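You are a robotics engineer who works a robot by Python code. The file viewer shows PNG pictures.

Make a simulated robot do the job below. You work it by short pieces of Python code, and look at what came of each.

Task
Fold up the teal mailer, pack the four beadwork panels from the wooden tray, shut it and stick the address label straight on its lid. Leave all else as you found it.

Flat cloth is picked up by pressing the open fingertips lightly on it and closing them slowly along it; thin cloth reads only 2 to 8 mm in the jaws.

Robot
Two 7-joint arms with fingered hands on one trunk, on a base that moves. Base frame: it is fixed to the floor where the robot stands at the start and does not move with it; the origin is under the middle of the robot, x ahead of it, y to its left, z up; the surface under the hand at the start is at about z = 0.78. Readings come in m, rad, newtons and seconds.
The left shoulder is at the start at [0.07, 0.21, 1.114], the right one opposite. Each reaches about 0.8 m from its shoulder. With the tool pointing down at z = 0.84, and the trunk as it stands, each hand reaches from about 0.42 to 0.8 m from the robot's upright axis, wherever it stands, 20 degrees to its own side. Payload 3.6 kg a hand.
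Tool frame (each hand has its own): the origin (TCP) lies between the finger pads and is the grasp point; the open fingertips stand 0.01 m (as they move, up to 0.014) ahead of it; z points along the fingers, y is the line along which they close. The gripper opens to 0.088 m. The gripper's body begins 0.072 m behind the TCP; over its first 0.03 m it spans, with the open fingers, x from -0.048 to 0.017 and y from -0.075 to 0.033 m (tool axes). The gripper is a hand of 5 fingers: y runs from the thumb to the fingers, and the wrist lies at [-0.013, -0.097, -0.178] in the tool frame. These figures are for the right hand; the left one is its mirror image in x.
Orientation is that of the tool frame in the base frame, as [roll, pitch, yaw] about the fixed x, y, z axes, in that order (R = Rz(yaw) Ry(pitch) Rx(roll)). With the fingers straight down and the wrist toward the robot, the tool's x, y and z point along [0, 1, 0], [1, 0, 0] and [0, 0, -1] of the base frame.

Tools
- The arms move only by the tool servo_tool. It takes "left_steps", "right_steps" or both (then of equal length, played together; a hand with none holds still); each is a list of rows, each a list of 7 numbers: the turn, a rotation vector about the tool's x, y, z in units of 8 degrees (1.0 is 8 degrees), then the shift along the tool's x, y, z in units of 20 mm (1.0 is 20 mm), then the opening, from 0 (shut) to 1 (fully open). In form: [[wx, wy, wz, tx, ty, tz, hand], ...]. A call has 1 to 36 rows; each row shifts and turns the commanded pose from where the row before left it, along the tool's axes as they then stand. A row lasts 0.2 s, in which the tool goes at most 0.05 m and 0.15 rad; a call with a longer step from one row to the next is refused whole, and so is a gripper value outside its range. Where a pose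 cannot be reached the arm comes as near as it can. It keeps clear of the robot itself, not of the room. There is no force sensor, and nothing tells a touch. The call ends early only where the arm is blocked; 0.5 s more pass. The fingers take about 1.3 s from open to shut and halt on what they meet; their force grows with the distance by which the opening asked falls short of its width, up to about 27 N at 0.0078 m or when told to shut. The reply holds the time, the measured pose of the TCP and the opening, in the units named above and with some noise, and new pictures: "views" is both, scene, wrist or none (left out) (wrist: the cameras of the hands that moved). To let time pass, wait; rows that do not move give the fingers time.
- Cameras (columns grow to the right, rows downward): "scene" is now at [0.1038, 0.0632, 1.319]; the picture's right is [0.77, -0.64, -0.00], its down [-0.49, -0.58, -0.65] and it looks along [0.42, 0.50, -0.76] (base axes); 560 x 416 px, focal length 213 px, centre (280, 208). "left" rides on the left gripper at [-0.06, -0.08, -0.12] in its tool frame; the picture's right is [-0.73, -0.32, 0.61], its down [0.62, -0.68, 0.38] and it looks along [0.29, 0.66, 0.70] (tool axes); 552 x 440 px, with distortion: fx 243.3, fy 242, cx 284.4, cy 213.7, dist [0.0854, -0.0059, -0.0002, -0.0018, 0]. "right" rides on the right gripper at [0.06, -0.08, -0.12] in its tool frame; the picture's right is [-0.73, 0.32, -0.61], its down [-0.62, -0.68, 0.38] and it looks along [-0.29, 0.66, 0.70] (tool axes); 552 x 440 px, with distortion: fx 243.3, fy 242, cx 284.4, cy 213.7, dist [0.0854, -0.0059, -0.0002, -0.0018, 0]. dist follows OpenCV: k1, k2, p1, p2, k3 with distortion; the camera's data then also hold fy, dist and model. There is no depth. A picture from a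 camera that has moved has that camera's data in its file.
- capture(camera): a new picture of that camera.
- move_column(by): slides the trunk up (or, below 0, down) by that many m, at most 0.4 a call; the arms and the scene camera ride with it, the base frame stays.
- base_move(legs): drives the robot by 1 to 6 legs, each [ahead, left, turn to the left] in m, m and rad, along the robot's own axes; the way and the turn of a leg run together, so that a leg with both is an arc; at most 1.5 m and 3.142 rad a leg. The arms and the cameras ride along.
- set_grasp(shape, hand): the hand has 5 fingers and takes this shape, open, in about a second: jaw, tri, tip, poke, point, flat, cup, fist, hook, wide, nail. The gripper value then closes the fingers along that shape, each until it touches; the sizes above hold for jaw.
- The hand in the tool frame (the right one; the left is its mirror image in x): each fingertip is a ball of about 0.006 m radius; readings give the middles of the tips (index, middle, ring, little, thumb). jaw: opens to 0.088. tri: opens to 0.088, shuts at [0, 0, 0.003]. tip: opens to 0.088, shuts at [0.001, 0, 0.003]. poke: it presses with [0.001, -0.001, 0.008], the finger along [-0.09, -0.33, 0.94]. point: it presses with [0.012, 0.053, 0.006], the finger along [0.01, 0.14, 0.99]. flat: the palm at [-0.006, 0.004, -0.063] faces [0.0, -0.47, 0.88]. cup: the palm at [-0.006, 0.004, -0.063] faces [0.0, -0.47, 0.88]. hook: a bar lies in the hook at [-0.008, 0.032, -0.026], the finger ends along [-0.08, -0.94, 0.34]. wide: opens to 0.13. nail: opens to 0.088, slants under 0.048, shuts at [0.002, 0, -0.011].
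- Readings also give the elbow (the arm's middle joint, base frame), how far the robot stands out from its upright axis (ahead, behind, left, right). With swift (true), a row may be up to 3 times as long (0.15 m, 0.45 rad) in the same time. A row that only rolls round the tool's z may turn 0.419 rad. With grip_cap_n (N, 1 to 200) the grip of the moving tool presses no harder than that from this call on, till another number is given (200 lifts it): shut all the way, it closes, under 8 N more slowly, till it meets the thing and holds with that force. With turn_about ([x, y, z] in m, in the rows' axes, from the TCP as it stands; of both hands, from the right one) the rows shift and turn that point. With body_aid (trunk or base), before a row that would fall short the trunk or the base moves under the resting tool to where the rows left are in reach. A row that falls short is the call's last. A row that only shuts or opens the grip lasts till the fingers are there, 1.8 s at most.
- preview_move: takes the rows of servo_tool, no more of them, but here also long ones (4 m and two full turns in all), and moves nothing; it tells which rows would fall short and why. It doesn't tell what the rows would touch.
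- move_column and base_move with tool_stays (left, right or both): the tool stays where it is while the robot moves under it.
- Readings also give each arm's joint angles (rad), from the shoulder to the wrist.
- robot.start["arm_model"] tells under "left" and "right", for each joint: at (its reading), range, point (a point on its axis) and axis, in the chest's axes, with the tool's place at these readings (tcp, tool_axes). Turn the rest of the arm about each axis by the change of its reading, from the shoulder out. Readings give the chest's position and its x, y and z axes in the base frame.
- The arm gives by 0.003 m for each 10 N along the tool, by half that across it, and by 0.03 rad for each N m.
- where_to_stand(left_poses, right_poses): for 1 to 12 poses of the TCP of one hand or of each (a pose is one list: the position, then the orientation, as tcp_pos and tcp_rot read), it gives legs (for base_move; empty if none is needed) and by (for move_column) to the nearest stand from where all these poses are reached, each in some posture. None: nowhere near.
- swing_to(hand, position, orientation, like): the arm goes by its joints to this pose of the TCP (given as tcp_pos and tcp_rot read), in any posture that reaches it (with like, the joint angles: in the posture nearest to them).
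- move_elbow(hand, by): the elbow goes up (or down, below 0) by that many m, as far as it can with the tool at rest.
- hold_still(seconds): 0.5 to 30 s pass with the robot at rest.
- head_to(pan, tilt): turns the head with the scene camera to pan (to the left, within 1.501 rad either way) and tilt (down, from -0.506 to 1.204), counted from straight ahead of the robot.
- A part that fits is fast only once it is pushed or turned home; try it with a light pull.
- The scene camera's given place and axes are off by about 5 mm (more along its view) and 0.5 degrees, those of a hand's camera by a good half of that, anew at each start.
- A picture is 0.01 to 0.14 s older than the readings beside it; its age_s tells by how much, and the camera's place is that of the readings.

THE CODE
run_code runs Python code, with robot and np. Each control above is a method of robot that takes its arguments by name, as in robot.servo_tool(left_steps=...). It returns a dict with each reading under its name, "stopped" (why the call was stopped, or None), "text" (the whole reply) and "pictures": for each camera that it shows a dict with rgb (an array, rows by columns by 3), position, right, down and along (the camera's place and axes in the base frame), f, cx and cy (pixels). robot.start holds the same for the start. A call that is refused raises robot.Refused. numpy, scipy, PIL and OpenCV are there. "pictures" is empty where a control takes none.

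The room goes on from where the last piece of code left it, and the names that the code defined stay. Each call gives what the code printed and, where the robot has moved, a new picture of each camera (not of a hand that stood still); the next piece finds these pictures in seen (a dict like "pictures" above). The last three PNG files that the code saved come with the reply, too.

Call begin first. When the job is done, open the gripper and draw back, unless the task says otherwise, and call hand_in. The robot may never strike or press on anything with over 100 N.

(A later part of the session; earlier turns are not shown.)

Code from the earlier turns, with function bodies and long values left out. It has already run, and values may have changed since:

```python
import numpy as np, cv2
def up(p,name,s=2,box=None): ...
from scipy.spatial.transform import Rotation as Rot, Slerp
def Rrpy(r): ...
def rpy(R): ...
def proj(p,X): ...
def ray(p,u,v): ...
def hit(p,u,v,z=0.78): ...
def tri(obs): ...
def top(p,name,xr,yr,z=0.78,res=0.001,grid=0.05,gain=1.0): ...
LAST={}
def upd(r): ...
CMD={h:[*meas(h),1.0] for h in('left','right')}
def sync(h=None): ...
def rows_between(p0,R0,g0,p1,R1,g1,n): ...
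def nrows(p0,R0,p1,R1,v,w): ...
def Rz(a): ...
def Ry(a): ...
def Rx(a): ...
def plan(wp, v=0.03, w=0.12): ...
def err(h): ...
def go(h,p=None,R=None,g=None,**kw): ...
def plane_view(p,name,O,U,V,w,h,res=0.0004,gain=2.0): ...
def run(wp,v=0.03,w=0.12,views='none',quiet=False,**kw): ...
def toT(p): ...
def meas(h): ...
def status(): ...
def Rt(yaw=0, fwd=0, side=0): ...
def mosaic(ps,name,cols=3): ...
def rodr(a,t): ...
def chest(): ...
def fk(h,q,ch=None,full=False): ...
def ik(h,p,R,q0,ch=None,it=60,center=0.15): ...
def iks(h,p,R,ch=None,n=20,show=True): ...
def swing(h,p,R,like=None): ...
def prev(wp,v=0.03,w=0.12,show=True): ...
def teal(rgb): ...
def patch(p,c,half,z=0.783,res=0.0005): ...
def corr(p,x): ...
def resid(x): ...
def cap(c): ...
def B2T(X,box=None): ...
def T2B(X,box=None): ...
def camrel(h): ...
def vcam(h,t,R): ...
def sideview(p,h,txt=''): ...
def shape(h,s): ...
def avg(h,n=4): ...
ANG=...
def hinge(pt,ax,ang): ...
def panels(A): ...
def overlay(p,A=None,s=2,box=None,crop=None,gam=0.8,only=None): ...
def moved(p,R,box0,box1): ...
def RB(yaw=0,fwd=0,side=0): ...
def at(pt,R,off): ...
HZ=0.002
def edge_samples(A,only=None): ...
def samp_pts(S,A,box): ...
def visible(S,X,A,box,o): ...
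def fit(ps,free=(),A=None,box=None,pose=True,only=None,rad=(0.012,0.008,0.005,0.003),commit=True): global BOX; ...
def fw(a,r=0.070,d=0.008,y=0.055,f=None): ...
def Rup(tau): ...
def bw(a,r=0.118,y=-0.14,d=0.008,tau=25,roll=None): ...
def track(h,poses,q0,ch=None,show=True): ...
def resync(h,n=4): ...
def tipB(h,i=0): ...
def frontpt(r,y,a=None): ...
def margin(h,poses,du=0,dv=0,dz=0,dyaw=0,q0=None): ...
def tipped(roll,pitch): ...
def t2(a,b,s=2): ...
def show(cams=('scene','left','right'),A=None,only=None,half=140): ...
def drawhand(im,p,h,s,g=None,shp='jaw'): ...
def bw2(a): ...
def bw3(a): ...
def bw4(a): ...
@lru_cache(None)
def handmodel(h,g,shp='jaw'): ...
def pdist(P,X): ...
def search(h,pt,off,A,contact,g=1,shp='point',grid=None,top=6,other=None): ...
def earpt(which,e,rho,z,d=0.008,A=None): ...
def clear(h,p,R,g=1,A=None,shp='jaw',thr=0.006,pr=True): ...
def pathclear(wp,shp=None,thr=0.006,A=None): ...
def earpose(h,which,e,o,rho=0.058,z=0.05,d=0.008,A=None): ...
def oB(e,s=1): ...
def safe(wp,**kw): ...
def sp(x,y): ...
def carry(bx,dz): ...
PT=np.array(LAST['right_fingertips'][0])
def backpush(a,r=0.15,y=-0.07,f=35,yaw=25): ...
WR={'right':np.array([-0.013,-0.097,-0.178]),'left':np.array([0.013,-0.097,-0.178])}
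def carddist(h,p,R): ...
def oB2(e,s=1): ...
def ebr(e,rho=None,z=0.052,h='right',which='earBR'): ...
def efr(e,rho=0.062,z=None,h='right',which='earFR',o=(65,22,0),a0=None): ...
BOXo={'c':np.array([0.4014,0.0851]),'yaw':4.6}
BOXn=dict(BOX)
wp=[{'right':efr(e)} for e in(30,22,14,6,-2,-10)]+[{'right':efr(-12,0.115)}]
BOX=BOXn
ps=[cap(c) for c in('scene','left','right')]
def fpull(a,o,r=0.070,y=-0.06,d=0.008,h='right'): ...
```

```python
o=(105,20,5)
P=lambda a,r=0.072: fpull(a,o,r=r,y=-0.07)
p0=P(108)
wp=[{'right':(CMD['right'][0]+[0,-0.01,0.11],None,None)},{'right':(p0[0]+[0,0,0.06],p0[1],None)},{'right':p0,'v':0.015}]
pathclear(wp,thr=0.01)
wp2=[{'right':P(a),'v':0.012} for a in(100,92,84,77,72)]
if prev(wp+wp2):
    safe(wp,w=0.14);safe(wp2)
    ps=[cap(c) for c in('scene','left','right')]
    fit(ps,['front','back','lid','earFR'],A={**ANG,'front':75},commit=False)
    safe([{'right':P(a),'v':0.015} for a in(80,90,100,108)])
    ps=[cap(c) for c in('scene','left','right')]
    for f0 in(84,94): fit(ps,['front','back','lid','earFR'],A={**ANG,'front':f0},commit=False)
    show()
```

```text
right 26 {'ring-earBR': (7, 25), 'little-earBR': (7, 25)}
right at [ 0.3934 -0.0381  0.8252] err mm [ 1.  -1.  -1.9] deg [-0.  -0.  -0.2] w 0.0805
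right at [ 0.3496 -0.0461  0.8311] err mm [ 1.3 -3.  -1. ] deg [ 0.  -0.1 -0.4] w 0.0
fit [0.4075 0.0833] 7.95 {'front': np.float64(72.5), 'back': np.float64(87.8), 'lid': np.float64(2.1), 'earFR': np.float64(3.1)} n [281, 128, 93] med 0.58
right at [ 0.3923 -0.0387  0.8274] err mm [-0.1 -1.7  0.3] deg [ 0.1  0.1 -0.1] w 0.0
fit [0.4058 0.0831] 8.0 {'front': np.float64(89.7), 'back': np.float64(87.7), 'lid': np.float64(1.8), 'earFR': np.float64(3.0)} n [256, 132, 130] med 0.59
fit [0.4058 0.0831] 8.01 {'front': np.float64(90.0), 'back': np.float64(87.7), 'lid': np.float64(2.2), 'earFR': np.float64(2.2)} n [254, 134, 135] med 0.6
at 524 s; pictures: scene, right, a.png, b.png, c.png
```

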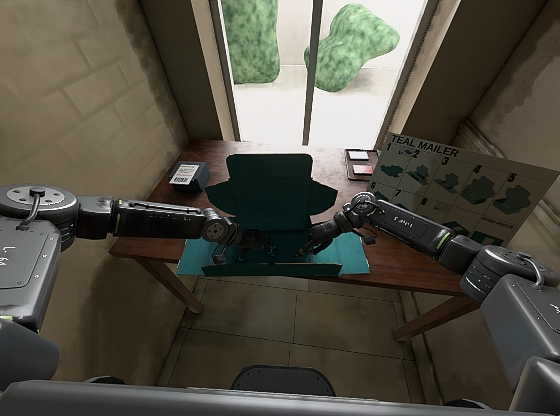

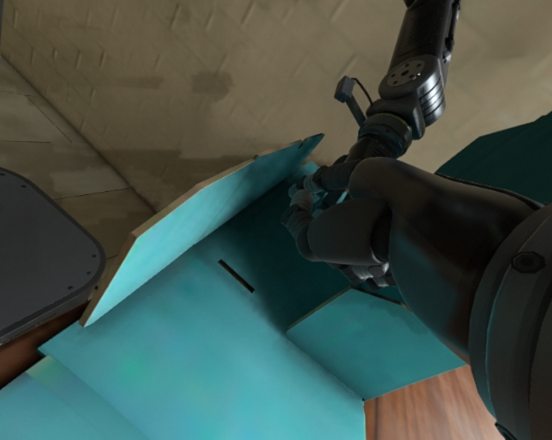

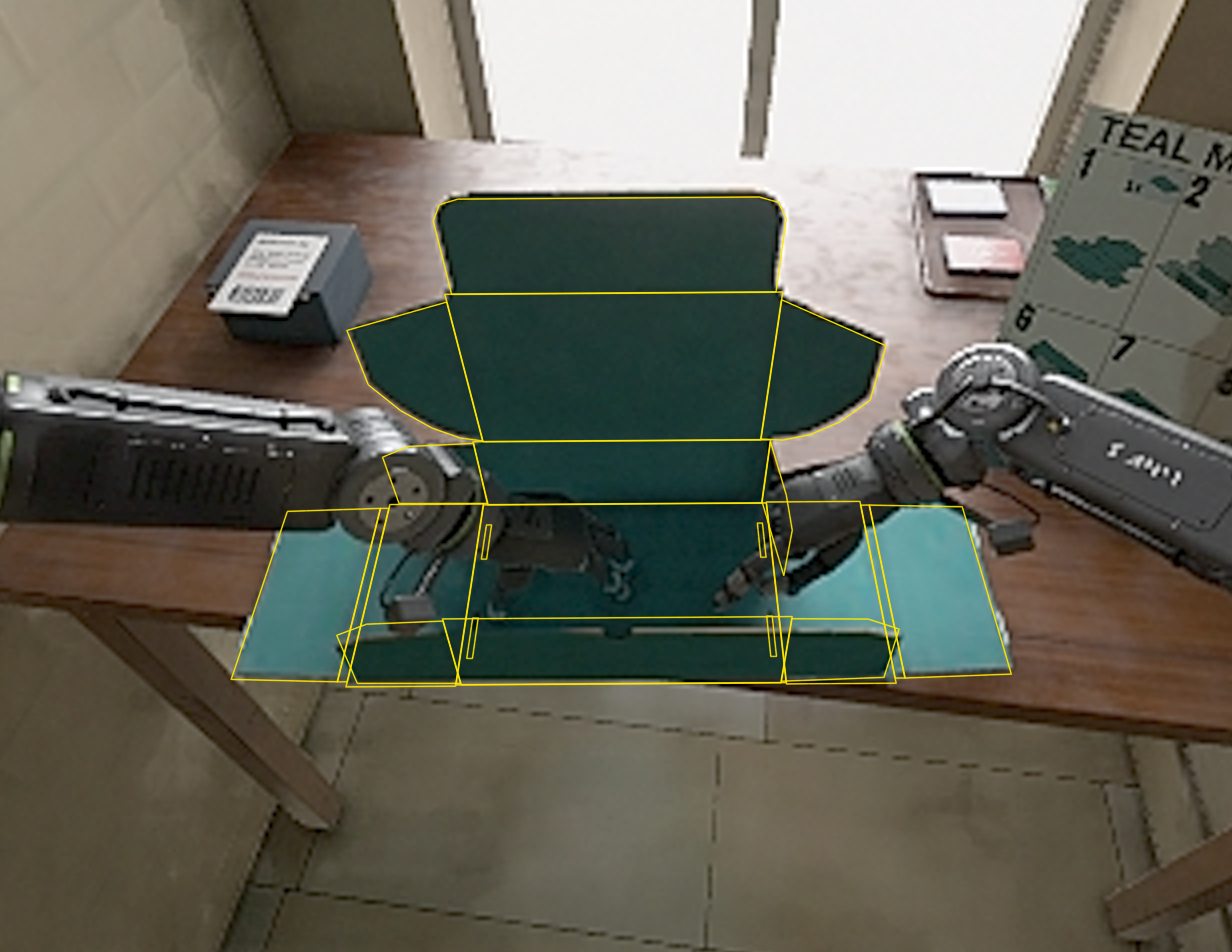

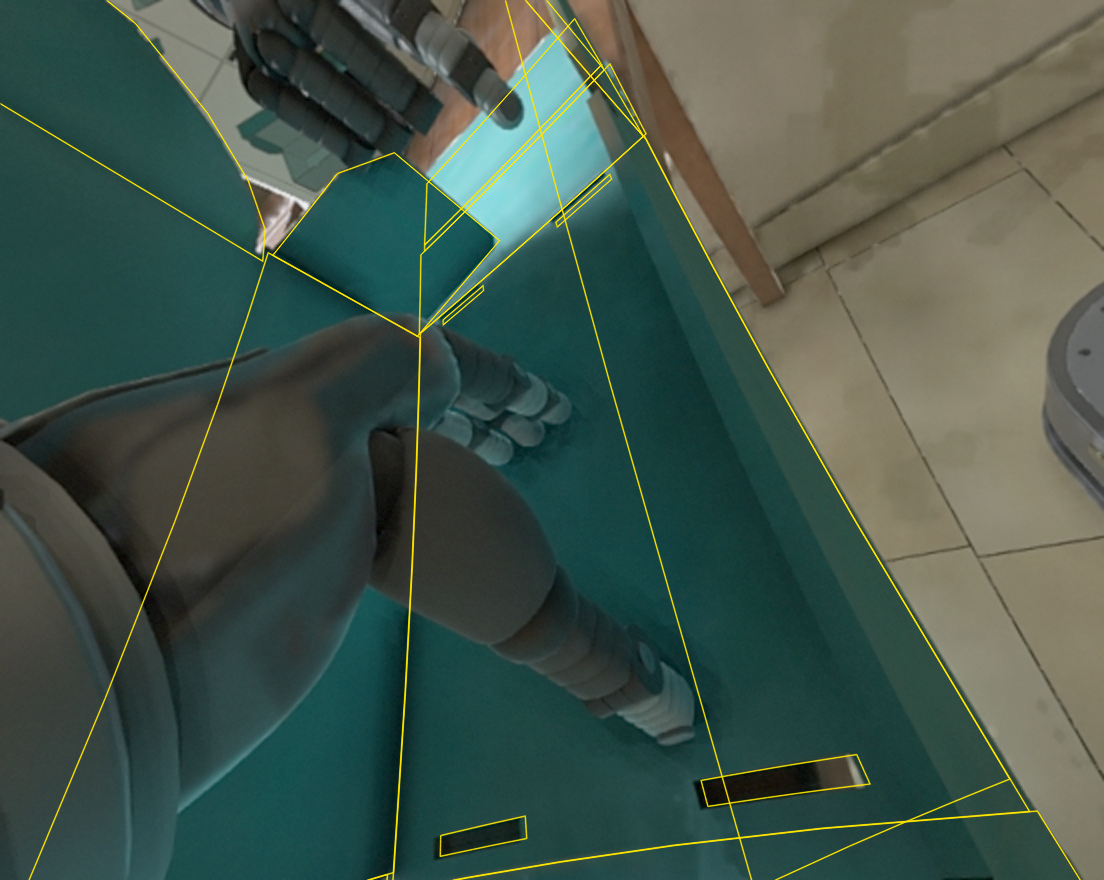

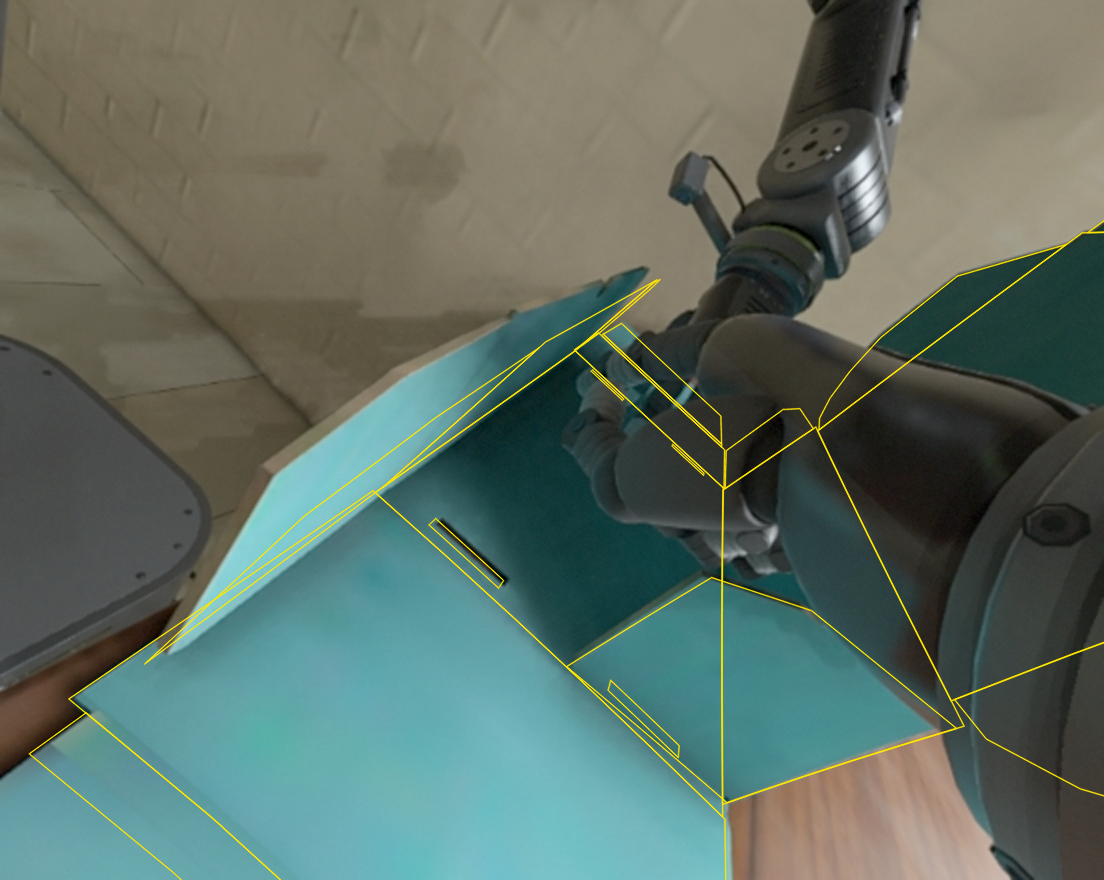

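```python
fit(ps,['front','back','lid','earFR'],A={**ANG,'front':90},commit=True)
safe([{'right':P(a),'v':0.015} for a in(95,85,76,68,76,88,100)])
ANG['front']=87
ps=[cap(c) for c in('scene','left','right')]
fit(ps,['front','back','lid','earFR'],commit=True)
def efr(e,rho=0.064,z=None,h='right',which='earFR'):
    z=np.interp(e,[0,45],[0.020,0.036]) if z is None else z
    o=(np.interp(e,[0,60],[75,65])*(1 if h=='right' else -1),np.interp(e,[0,45],[12,22]),0)
    return earpose(h,which,e,o,rho=rho,z=z,A={'front':np.interp(e,[0,25],[ANG['front'],90])})
pre=efr(-12,0.115,0.03)
p,R,_=CMD['right']
wpR=[{'right':(p+[0,0,0.05],None,None)},{'right':(pre[0]+[0,0,0.08],pre[1],None)},{'right':pre},{'right':efr(-8),'v':0.015}]
pathclear(wpR,thr=0.012)
wp2=[{'right':efr(e)} for e in(0,8,16,24,32)]
for e in (0,20,40,60,80,100,128):
    p,R,_=efr(e);print(e,np.round(T2B(p),3),end='');clear('right',p,R,1,{'earFR':e,'front':90},'point',0.01)
print(prev(wpR+wp2+[{'right':efr(e)} for e in(50,70,90,110,128)]))
```

```text
fit [0.4058 0.0831] 8.01 {'front': np.float64(89.8), 'back': np.float64(87.7), 'lid': np.float64(2.3), 'earFR': np.float64(2.9)} n [254, 131, 136] med 0.61
right at [ 0.3843 -0.0402  0.8299] err mm [ 1.  -1.8 -0.7] deg [ 0.  -0.2 -0.1] w 0.0806
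fit [0.406  0.0832] 8.08 {'front': np.float64(88.8), 'back': np.float64(87.7), 'lid': np.float64(2.4), 'earFR': np.float64(2.7)} n [248, 127, 134] med 0.62
right 27 {'middle-earFR': (7, 26), 'ring-earFR': (12, 26)}
0 [-0.094 -0.239  0.011]    {'index-earFR': 1, 'middle-earFR': 8}
20 [-0.074 -0.237  0.014]    {'index-earFR': 1}
40 [-0.055 -0.226  0.017]    {'index-earFR': 1}
60 [-0.042 -0.21   0.018]    {'index-earFR': 1}
80 [-0.032 -0.19   0.018]    {'index-earFR': 0}
100 [-0.029 -0.168  0.018]    {'index-earFR': 0}
128 [-0.038 -0.138  0.018]    {'index-earFR': 0, 'little-earBR': 7, 'ring-earBR': 9}
True
at 526 s; pictures: scene, right
```

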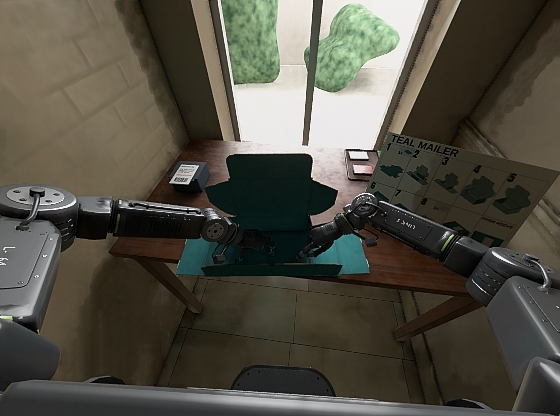

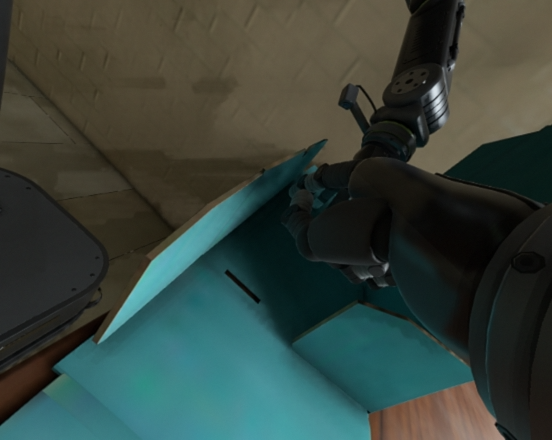

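```python
safe(wpR,w=0.14)
safe(wp2,v=0.015)
ANG.update(earFR=28,front=92)
ps=[cap(c) for c in('scene','left','right')]
fit(ps,['front','back','earFR'],commit=True);show()
```

```text
right at [ 0.3384 -0.1672  0.7915] err mm [ 0.3 -0.8  0.5] deg [ 0.  -0.2 -0.3] w 0.0806
right at [ 0.3768 -0.1569  0.7946] err mm [-0.  -2.2 -1.6] deg [-0.  -0.4 -0.2] w 0.0806
fit [0.4081 0.0834] 7.88 {'front': np.float64(91.4), 'back': np.float64(88.1), 'earFR': np.float64(27.5)} n [284, 98, 129] med 0.45
at 531 s; pictures: scene, right, a.png, b.png, c.png
```

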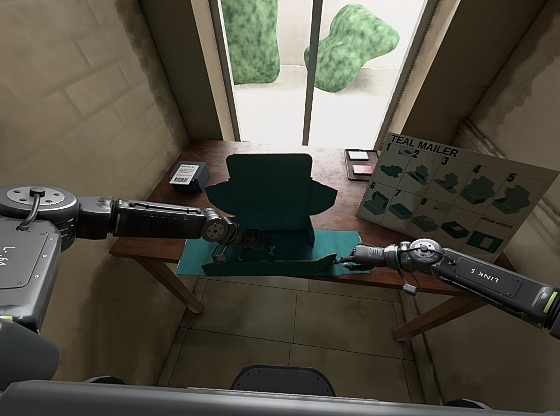

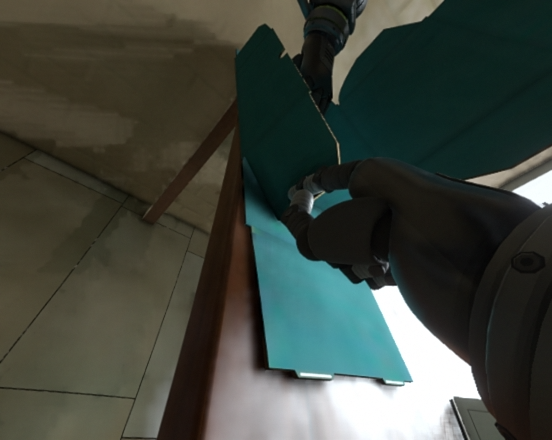

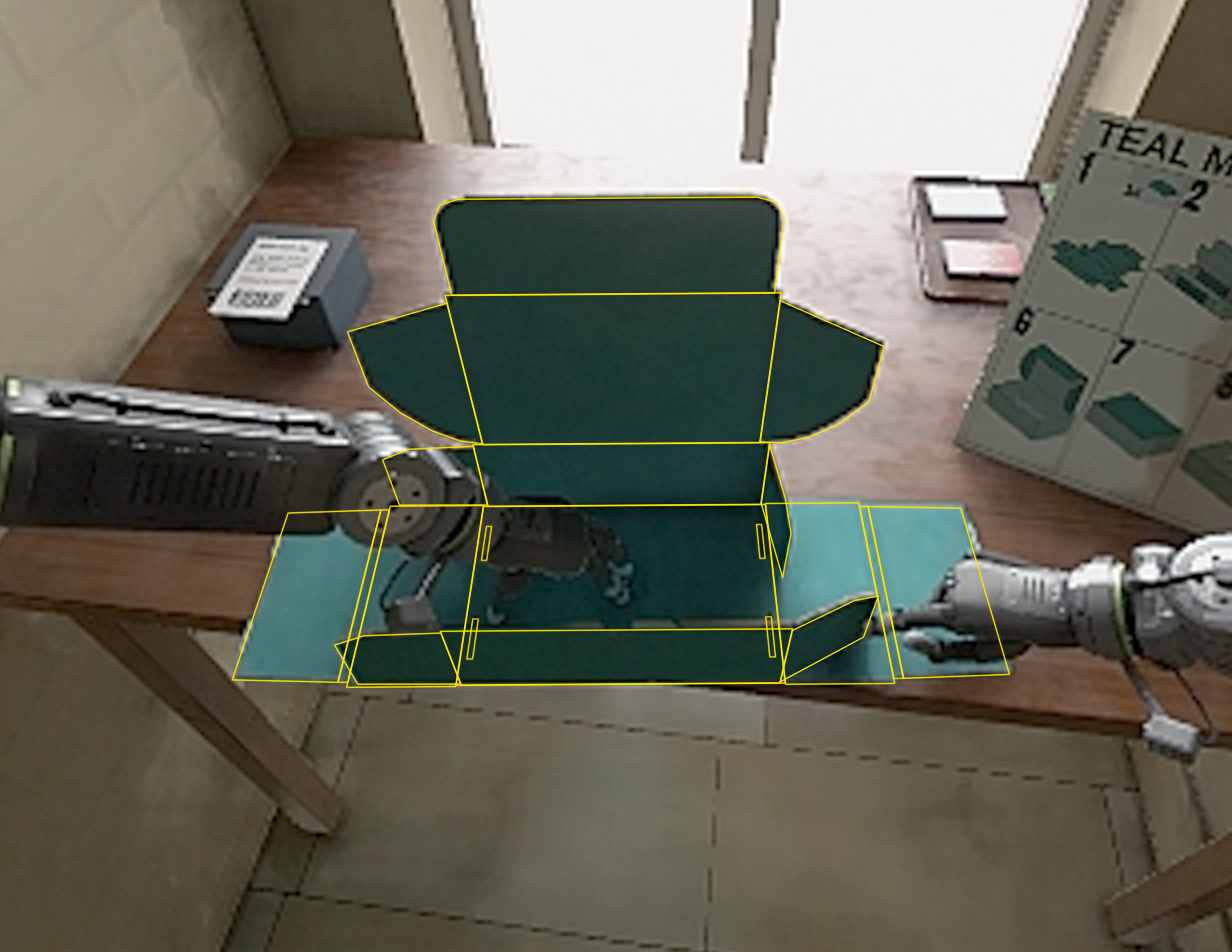

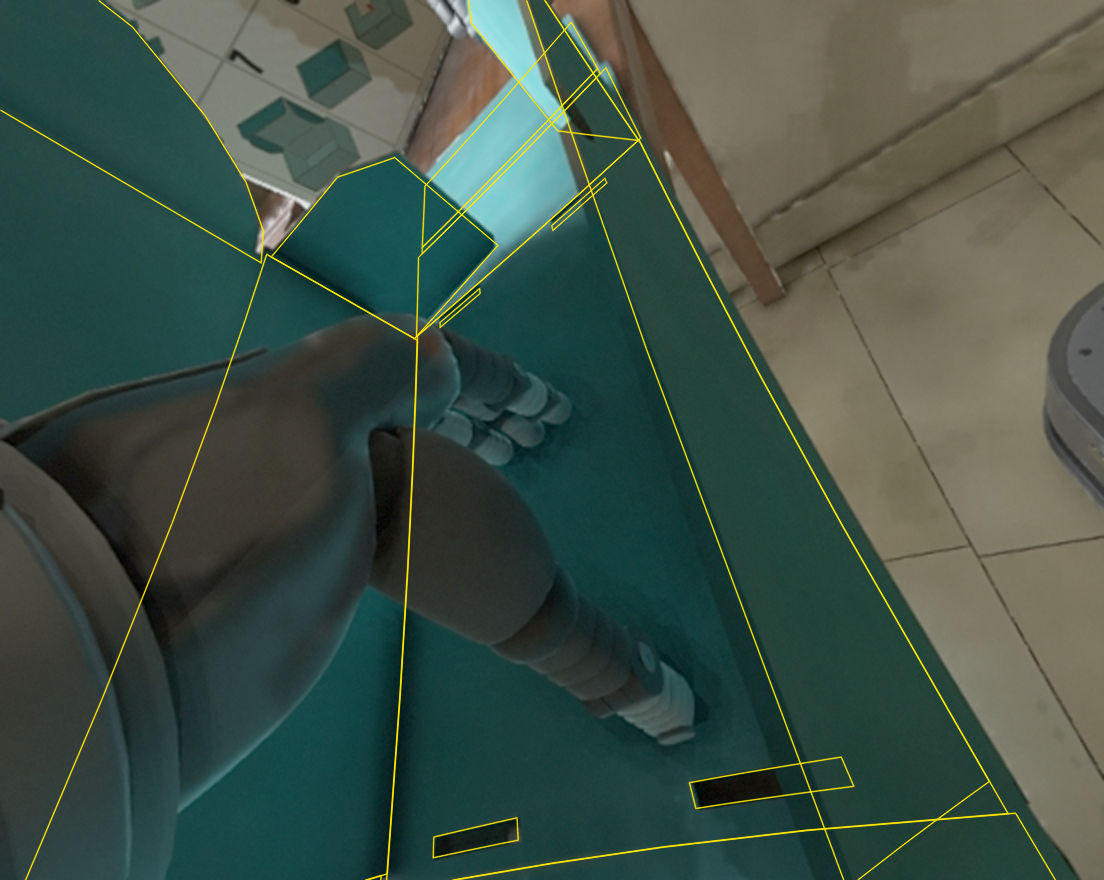

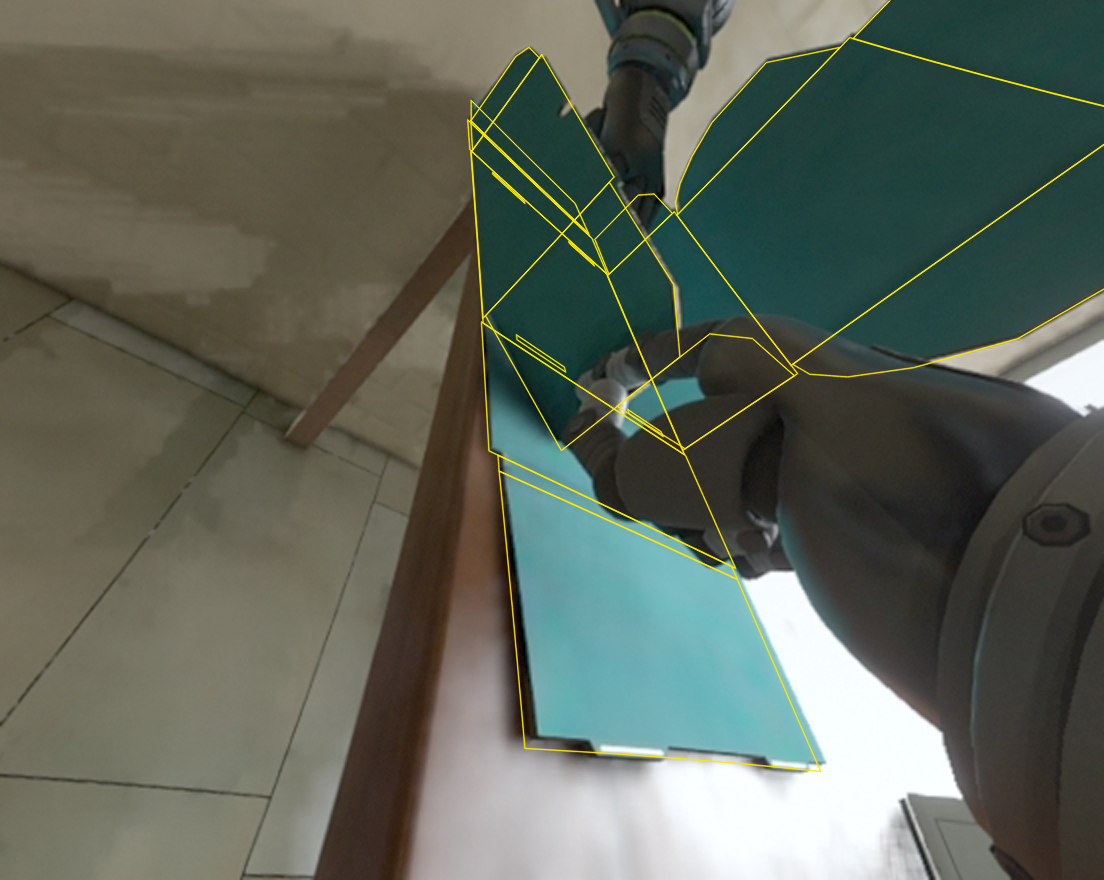

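```python
ANG['front']=90
safe([{'right':efr(e)} for e in(40,50,60,70,80,90,100)],v=0.02)
ps=[cap(c) for c in('scene','left','right')]
a,b=fit(ps,['front','back','earFR','earBR'],A={**ANG,'earFR':96},commit=False)
if abs(a['earFR']-97)<8 and abs(a['front']-90)<5:
    safe([{'right':efr(e)} for e in(110,120,128)],v=0.02)
    ps=[cap(c) for c in('scene','left','right')]
    fit(ps,['front','back','earFR'],A={**ANG,'earFR':124},commit=False)
    safe([{'right':efr(e)} for e in(118,105,92,80,70,60)],v=0.03)
    ps=[cap(c) for c in('scene','left','right')]
    fit(ps,['front','back','earFR','earBR'],A={**ANG,'earFR':80},commit=True)
show()
```

```text
right at [ 0.4029 -0.0887  0.7985] err mm [ 0.3 -1.8  0.3] deg [ 0.1 -0.2 -0. ] w 0.0
fit [0.4073 0.0832] 8.13 {'front': np.float64(90.9), 'back': np.float64(88.1), 'earFR': np.float64(98.6), 'earBR': np.float64(80.9)} n [279, 119, 144] med 0.52
right at [ 0.3905 -0.0602  0.7987] err mm [ 0.9 -1.7  0.5] deg [ 0.1 -0.2 -0.1] w 0.0807
fit [0.4062 0.0828] 8.23 {'front': np.float64(91.7), 'back': np.float64(87.6), 'earFR': np.float64(123.8)} n [258, 135, 161] med 0.59
right at [ 0.3966 -0.1312  0.7995] err mm [ 1.1 -0.8  1.3] deg [ 0.1 -0.2 -0. ] w 0.0807
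fit [0.4071 0.0835] 8.12 {'front': np.float64(90.1), 'back': np.float64(87.7), 'earFR': np.float64(82.7), 'earBR': np.float64(81.1)} n [289, 128, 147] med 0.58
at 536 s; pictures: scene, right, a.png, b.png, c.png
```

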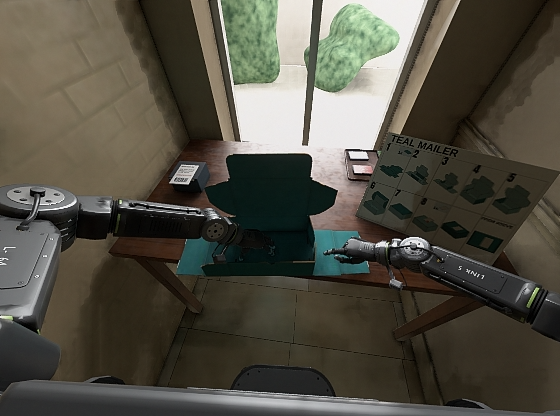

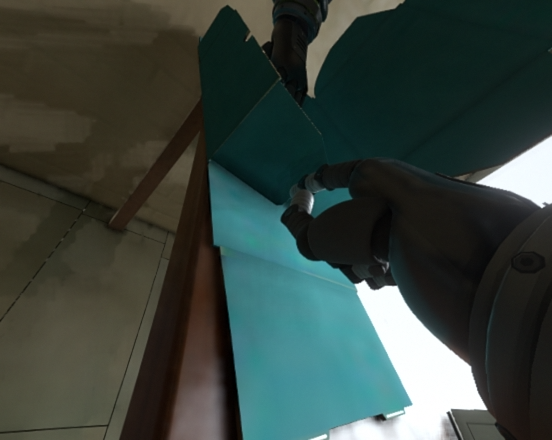

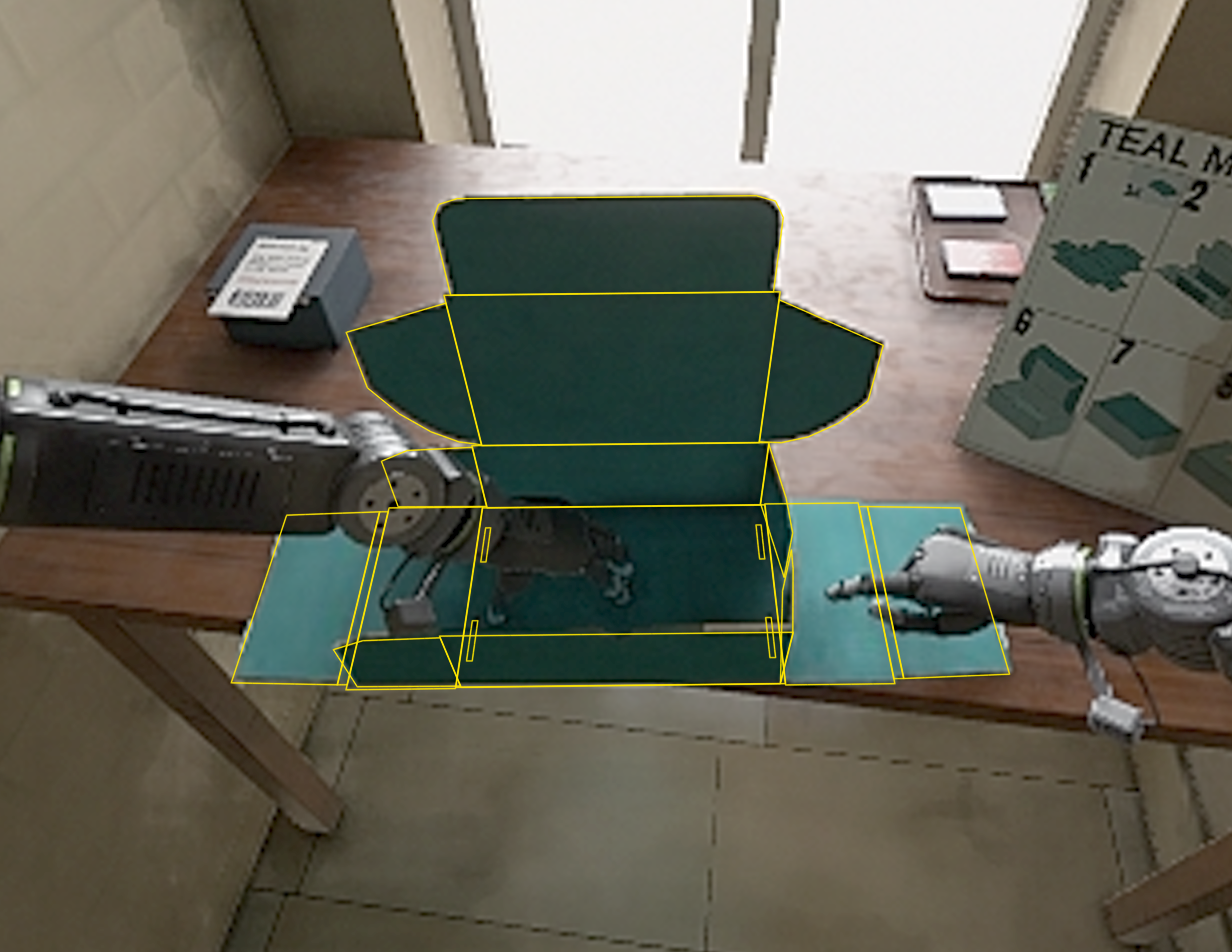

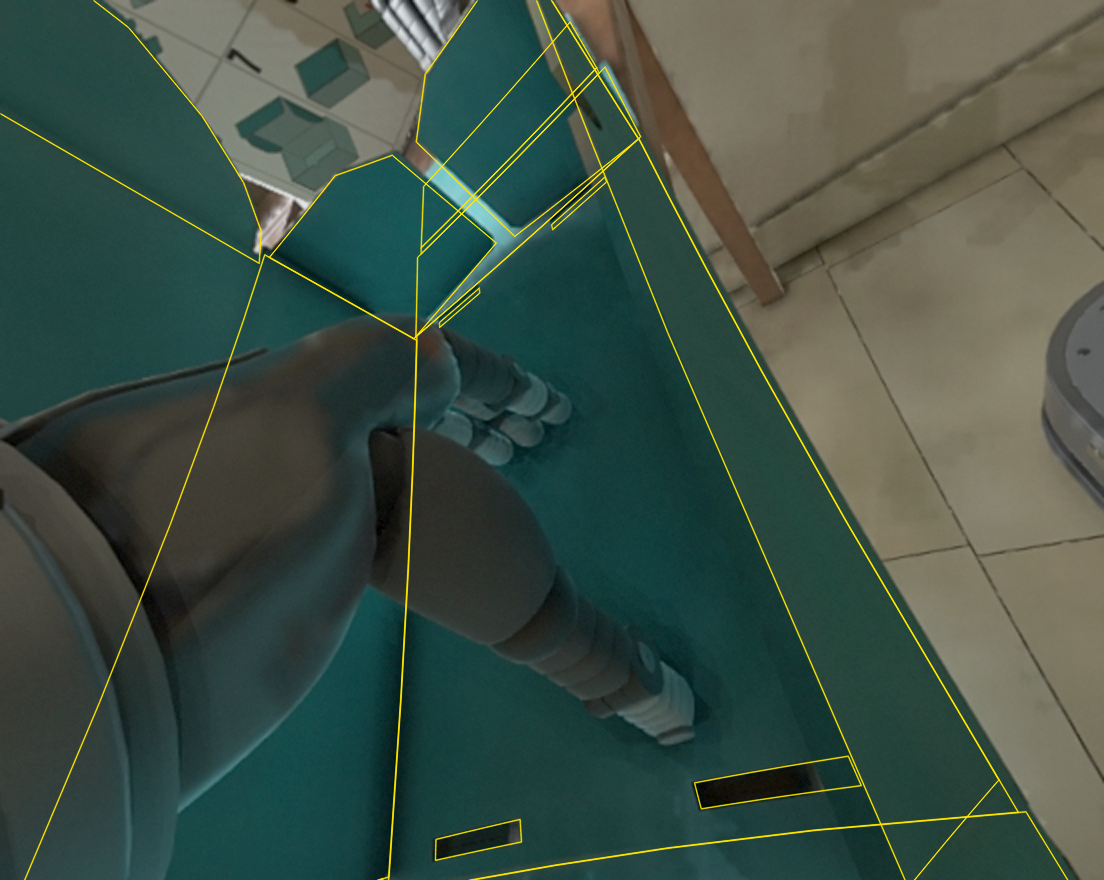

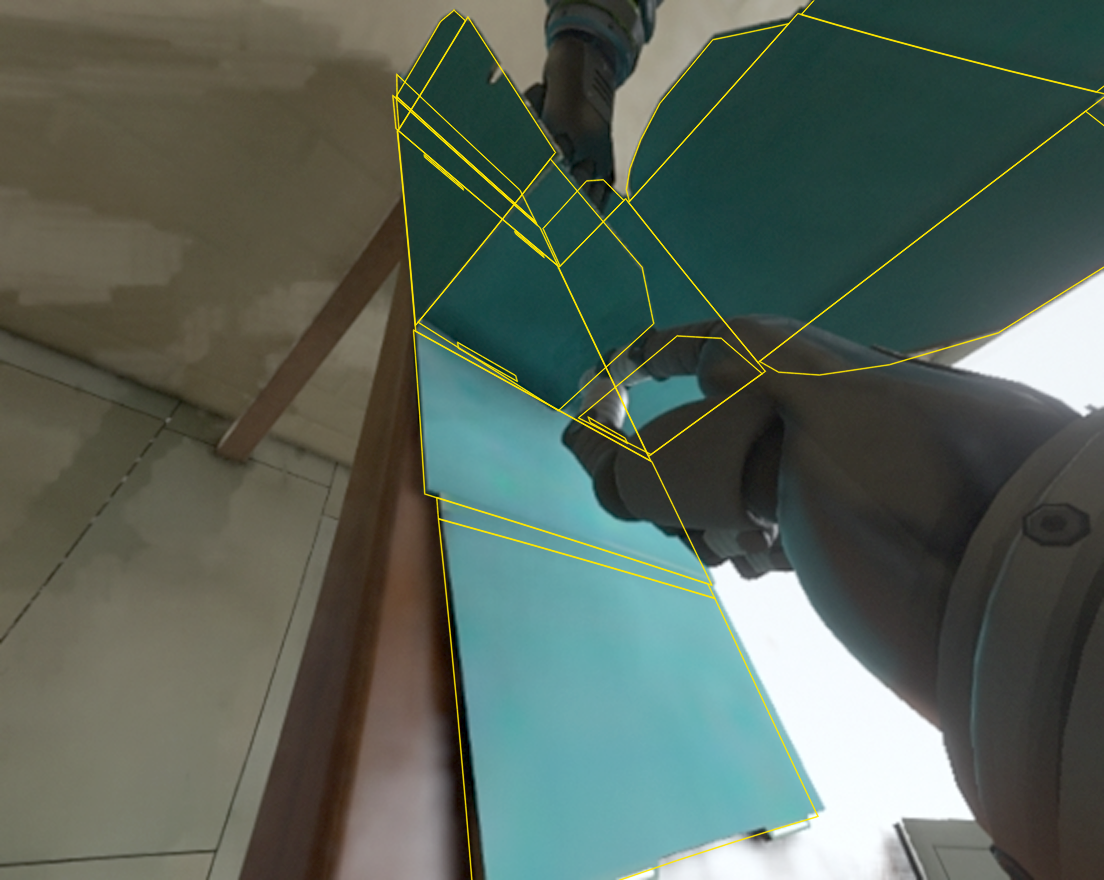

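```python
def elbows(h,poses,q0=None,ch=None):
    ch=ch or chest();q=np.array(LAST[h+'_joint angles']) if q0 is None else q0;out=[]
    p0,R0=fk(h,q,ch)
    for P_ in poses:
        p1,R1=np.array(P_[0]),P_[1];n=max(1,int(max(np.linalg.norm(p1-p0)/0.05,Rot.from_matrix(R0.T@R1).magnitude()/0.3)));sl=Slerp([0,1],Rot.from_matrix([R0,R1]))
        for t in (np.arange(n)+1)/n: q,e,mg,el=ik(h,p0+(p1-p0)*t,sl(t).as_matrix(),q,ch,it=14)
        q,e,mg,el=ik(h,p1,R1,q,ch,it=25);p0,R0=p1,R1
        print('  mg %.2f e %.3f elbow'%(mg,e),np.round(el,2),'wrist',np.round(p1+R1@WR[h],2),'q',np.round(q,1))
ebl=lambda e,rho=None,z=0.045: ebr(e,rho,z,'left','earBL')
efl=lambda e,rho=0.064,z=None: efr(e,rho,z,'left','earFL')
print('back ear');elbows('left',[ebl(-8,0.115),ebl(0),ebl(60),ebl(128)])
print('front ear');elbows('left',[efl(-12,0.115,0.03),efl(0),efl(60),efl(128)])
for y,yaw,g in[(-0.03,75,0.8),(-0.035,70,0.7),(-0.025,65,0.8)]:
    p,R=B2T([-0.008,y,0.012]),RB(yaw,-1);print(y,yaw,g,end='');clear('right',p,R,g,None,'jaw',0.02);elbows('right',[(p+[0,0,0.1],R),(p,R)])
status()
```

```text
back ear
  mg 0.34 e 0.000 elbow [0.14 0.44 1.07] wrist [0.4  0.51 0.95] q [ 0.9  0.9 -1.2  0.8  2.4 -1.1 -1.2]
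  mg 0.50 e 0.000 elbow [0.11 0.45 1.05] wrist [0.38 0.47 0.94] q [ 0.7  0.9 -1.1  1.1  2.3 -0.9 -1. ]
  mg 0.67 e 0.000 elbow [0.04 0.48 1.05] wrist [0.3  0.42 0.94] q [ 0.4  1.1 -0.8  1.6  2.2 -0.5 -1.3]
  mg 0.76 e 0.000 elbow [0.06 0.47 1.05] wrist [0.3  0.34 0.94] q [ 0.5  1.1 -1.1  1.8  1.8 -0.3 -0.9]
front ear
  mg 0.29 e 0.000 elbow [-0.    0.52  1.15] wrist [0.21 0.48 0.96] q [ 0.7  1.5 -1.4  1.8  2.6 -0.6 -1.9]
  mg 0.50 e 0.000 elbow [0.02 0.51 1.12] wrist [0.24 0.43 0.95] q [ 0.6  1.4 -1.3  1.8  2.4 -0.6 -1.6]
  mg 0.38 e 0.000 elbow [0.02 0.49 1.08] wrist [0.26 0.42 0.93] q [ 0.4  1.2 -1.   1.7  2.5 -0.5 -1.7]
  mg 0.72 e 0.000 elbow [0.05 0.48 1.06] wrist [0.28 0.35 0.93] q [ 0.5  1.1 -1.1  1.8  2.1 -0.4 -1.3]
-0.03 75 0.8    {'middle-base': -1, 'index-base': 0, 'thumb-base': 1, 'ring-base': 2, 'middle-table': 2, 'index-table': 3, 'thumb-table': 4, 'ring-table': 5, 'little-base': 16, 'little-table': 19}
  mg 0.06 e 0.000 elbow [ 0.3  -0.31  1.13] wrist [ 0.41 -0.04  1.07] q [ 1.4  0.5 -1.7  1.7 -1.7  0.8  2.9]
  mg 0.21 e 0.000 elbow [ 0.29 -0.29  1.06] wrist [ 0.41 -0.04  0.97] q [ 1.1  0.5 -1.6  1.5 -1.8  0.7  2.8]
-0.035 70 0.7    {'middle-base': -1, 'index-base': 0, 'thumb-base': 1, 'ring-base': 2, 'middle-table': 2, 'index-table': 3, 'thumb-table': 4, 'ring-table': 5, 'little-base': 16, 'little-table': 19}
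  mg 0.00 e 0.009 elbow [ 0.29 -0.32  1.08] wrist [ 0.4  -0.05  1.07] q [ 1.1  0.5 -1.4  1.8 -1.9  0.9  3. ]
  mg 0.14 e 0.000 elbow [ 0.26 -0.3   1.02] wrist [ 0.4  -0.05  0.97] q [ 0.9  0.5 -1.4  1.6 -2.   0.8  2.9]
-0.025 65 0.8    {'middle-base': -1, 'index-base': 0, 'thumb-base': 1, 'ring-base': 2, 'middle-table': 2, 'index-table': 3, 'thumb-table': 4, 'ring-table': 5, 'little-base': 16, 'little-table': 19}
  mg 0.00 e 0.006 elbow [ 0.25 -0.29  1.01] wrist [ 0.39 -0.04  1.07] q [ 0.8  0.4 -1.   1.8 -2.1  1.2  3. ]
  mg 0.13 e 0.000 elbow [ 0.22 -0.28  0.97] wrist [ 0.39 -0.04  0.97] q [ 0.7  0.4 -1.1  1.6 -2.2  1.   2.9]
left [0.3823 0.1299 0.7903] z [ 0.01 -0.01 -1.  ] y [ 0.33 -0.94  0.01] w 0.086 jaw q [1.417, 0.712, -2.11, 1.719, 1.667, -0.335, -0.489] elbow [0.213 0.415 1.141]
right [ 0.3966 -0.1312  0.7995] z [ 0.11  0.36 -0.93] y [0.27 0.89 0.38] w 0.0807 point q [0.668, 1.056, -1.272, 1.702, -0.864, 0.45, 1.684] elbow [ 0.159 -0.445  1.061]
base [-0.065 -0.005  0.   ] 4.7 chest z 1.195 out [0.512, 0.267, 0.468, 0.535]
at 536 s; pictures: none, as the robot has not moved
```

```python
pL,RL,_=CMD['left']
wpL=[{'left':(pL+[0,0,0.03],None,None),'v':0.01},{'left':(B2T([-0.015,0.18,0.05]),None,0.8)},{'left':(B2T([0.0,0.27,0.07]),RB(-55,10,-15),None)}]
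pathclear(wpL,thr=0.01)
safe(wpL);shape('left','point')
safe([{'right':(B2T([-0.01,-0.25,0.13]),RB(85,15),None)}]);shape('right','jaw')
ps=[cap(c) for c in('scene','left','right')]
fit(ps,['front','back','lid','earFR','earBR'],commit=True)
Rh=RB(86,-1)
wpR=[{'right':(B2T([-0.012,-0.12,0.125]),RB(88,10),0.75)},{'right':(B2T([-0.012,-0.03,0.11]),RB(88,5),None)},{'right':(B2T([-0.012,-0.03,0.035]),Rh,None)},{'right':(B2T([-0.012,-0.03,0.005]),Rh,None),'v':0.005}]
pathclear(wpR,thr=0.012);print(prev(wpR));elbows('right',[w['right'] for w in wpR])
```

```text
left 19 {'middle-base': (2, 0), 'index-base': (3, 0), 'thumb-base': (4, 0), 'ring-base': (5, 0), 'middle-table': (5, 0), 'index-table': (6, 0), 'thumb-table': (7, 0), 'ring-table': (8, 0)}
left at [0.3694 0.3523 0.85  ] err mm [ 0.4  1.5 -0. ] deg [-0.  -0.1  0.2] w 0.0509
right at [ 0.4327 -0.1647  0.9109] err mm [0.2 0.7 0.9] deg [-0.2  0.  -0.1] w 0.0807
fit [0.4081 0.0825] 7.75 {'front': np.float64(91.9), 'back': np.float64(89.6), 'lid': np.float64(0.7), 'earFR': np.float64(82.7), 'earBR': np.float64(84.0)} n [308, 172, 263] med 0.57
right 27 {'middle-base': (-7, 26), 'index-base': (-7, 26), 'thumb-base': (-6, 26), 'ring-base': (-5, 26), 'middle-table': (-5, 26), 'index-table': (-4, 26), 'thumb-table': (-3, 26), 'ring-table': (-2, 26), 'little-base': (9, 26)}
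True
  mg 0.56 e 0.000 elbow [ 0.26 -0.39  1.11] wrist [ 0.44 -0.16  1.06] q [ 1.2  0.8 -1.5  1.7 -1.2  0.9  2.2]
  mg 0.53 e 0.000 elbow [ 0.3  -0.32  1.12] wrist [ 0.42 -0.06  1.06] q [ 1.3  0.5 -1.6  1.6 -1.4  0.8  2.5]
  mg 0.48 e 0.000 elbow [ 0.3  -0.29  1.09] wrist [ 0.42 -0.04  0.99] q [ 1.2  0.5 -1.7  1.5 -1.5  0.7  2.5]
  mg 0.54 e 0.000 elbow [ 0.29 -0.28  1.07] wrist [ 0.42 -0.04  0.96] q [ 1.1  0.4 -1.7  1.4 -1.6  0.7  2.5]
at 544 s; pictures: scene, right, left
```

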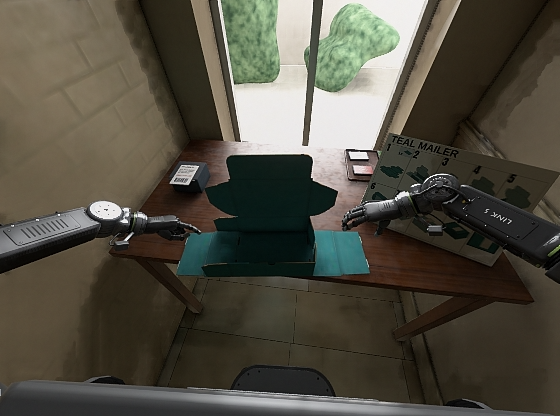

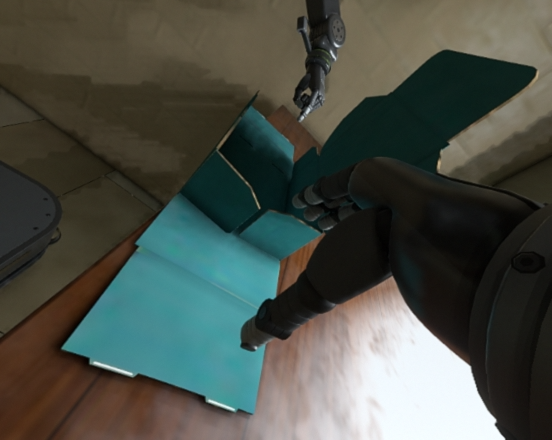

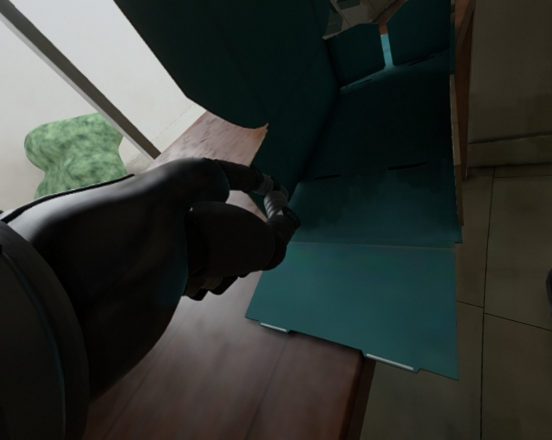

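```python
safe(wpR)
ps=[cap(c) for c in('scene','left','right')]
fit(ps,['front','back','lid','earBL','earFL','dustL'],commit=True)
ebl=lambda e,rho=None,z=None: ebr(e,rho,np.interp(e,[0,45],[0.036,0.046]) if z is None else z,'left','earBL')
pre=ebl(-9,0.115,0.05)
wpL=[{'left':(pre[0]+[0,0.01,0.03],pre[1],None)},{'left':pre},{'left':ebl(-8),'v':0.012}]
pathclear(wpL,thr=0.01)
for e in range(0,130,20):
    p,R,_=ebl(e);print(e,np.round(T2B(p),3),end='');clear('left',p,R,1,{'earBL':e},'point',0.008)
if prev(wpL+[{'left':ebl(e)} for e in range(0,130,16)]): safe(wpL,w=0.14)
show()
```

```text
right at [0.4013 0.0532 0.7916] err mm [1.1 2.  6.6] deg [ 0.9 -0.3 -0.1] w 0.0617
fit [0.4101 0.0812] 7.9 {'front': np.float64(91.3), 'back': np.float64(90.3), 'lid': np.float64(-0.6), 'earBL': np.float64(1.7), 'earFL': np.float64(-1.8), 'dustL': np.float64(2.3)} n [294, 141, 84] med 0.58
left 14 {'thumb-earBL': (4, 13)}
0 [0.059 0.229 0.022]    {'index-earBL': 0}
20 [0.039 0.227 0.024]    {'index-earBL': 0}
40 [0.023 0.218 0.026]    {'index-earBL': 0}
60 [0.011 0.206 0.027]    {'index-earBL': 0}
80 [0.002 0.187 0.028]    {'index-earBL': 0}
100 [-0.001  0.166  0.028]    {'index-earBL': 0}
120 [0.004 0.144 0.028]    {'index-earBL': 1}
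left at [0.4484 0.3188 0.8041] err mm [2.3 1.4 0.3] deg [ 0.  -0.1 -0.3] w 0.0805
at 551 s; pictures: scene, right, left, a.png, b.png, c.png
```

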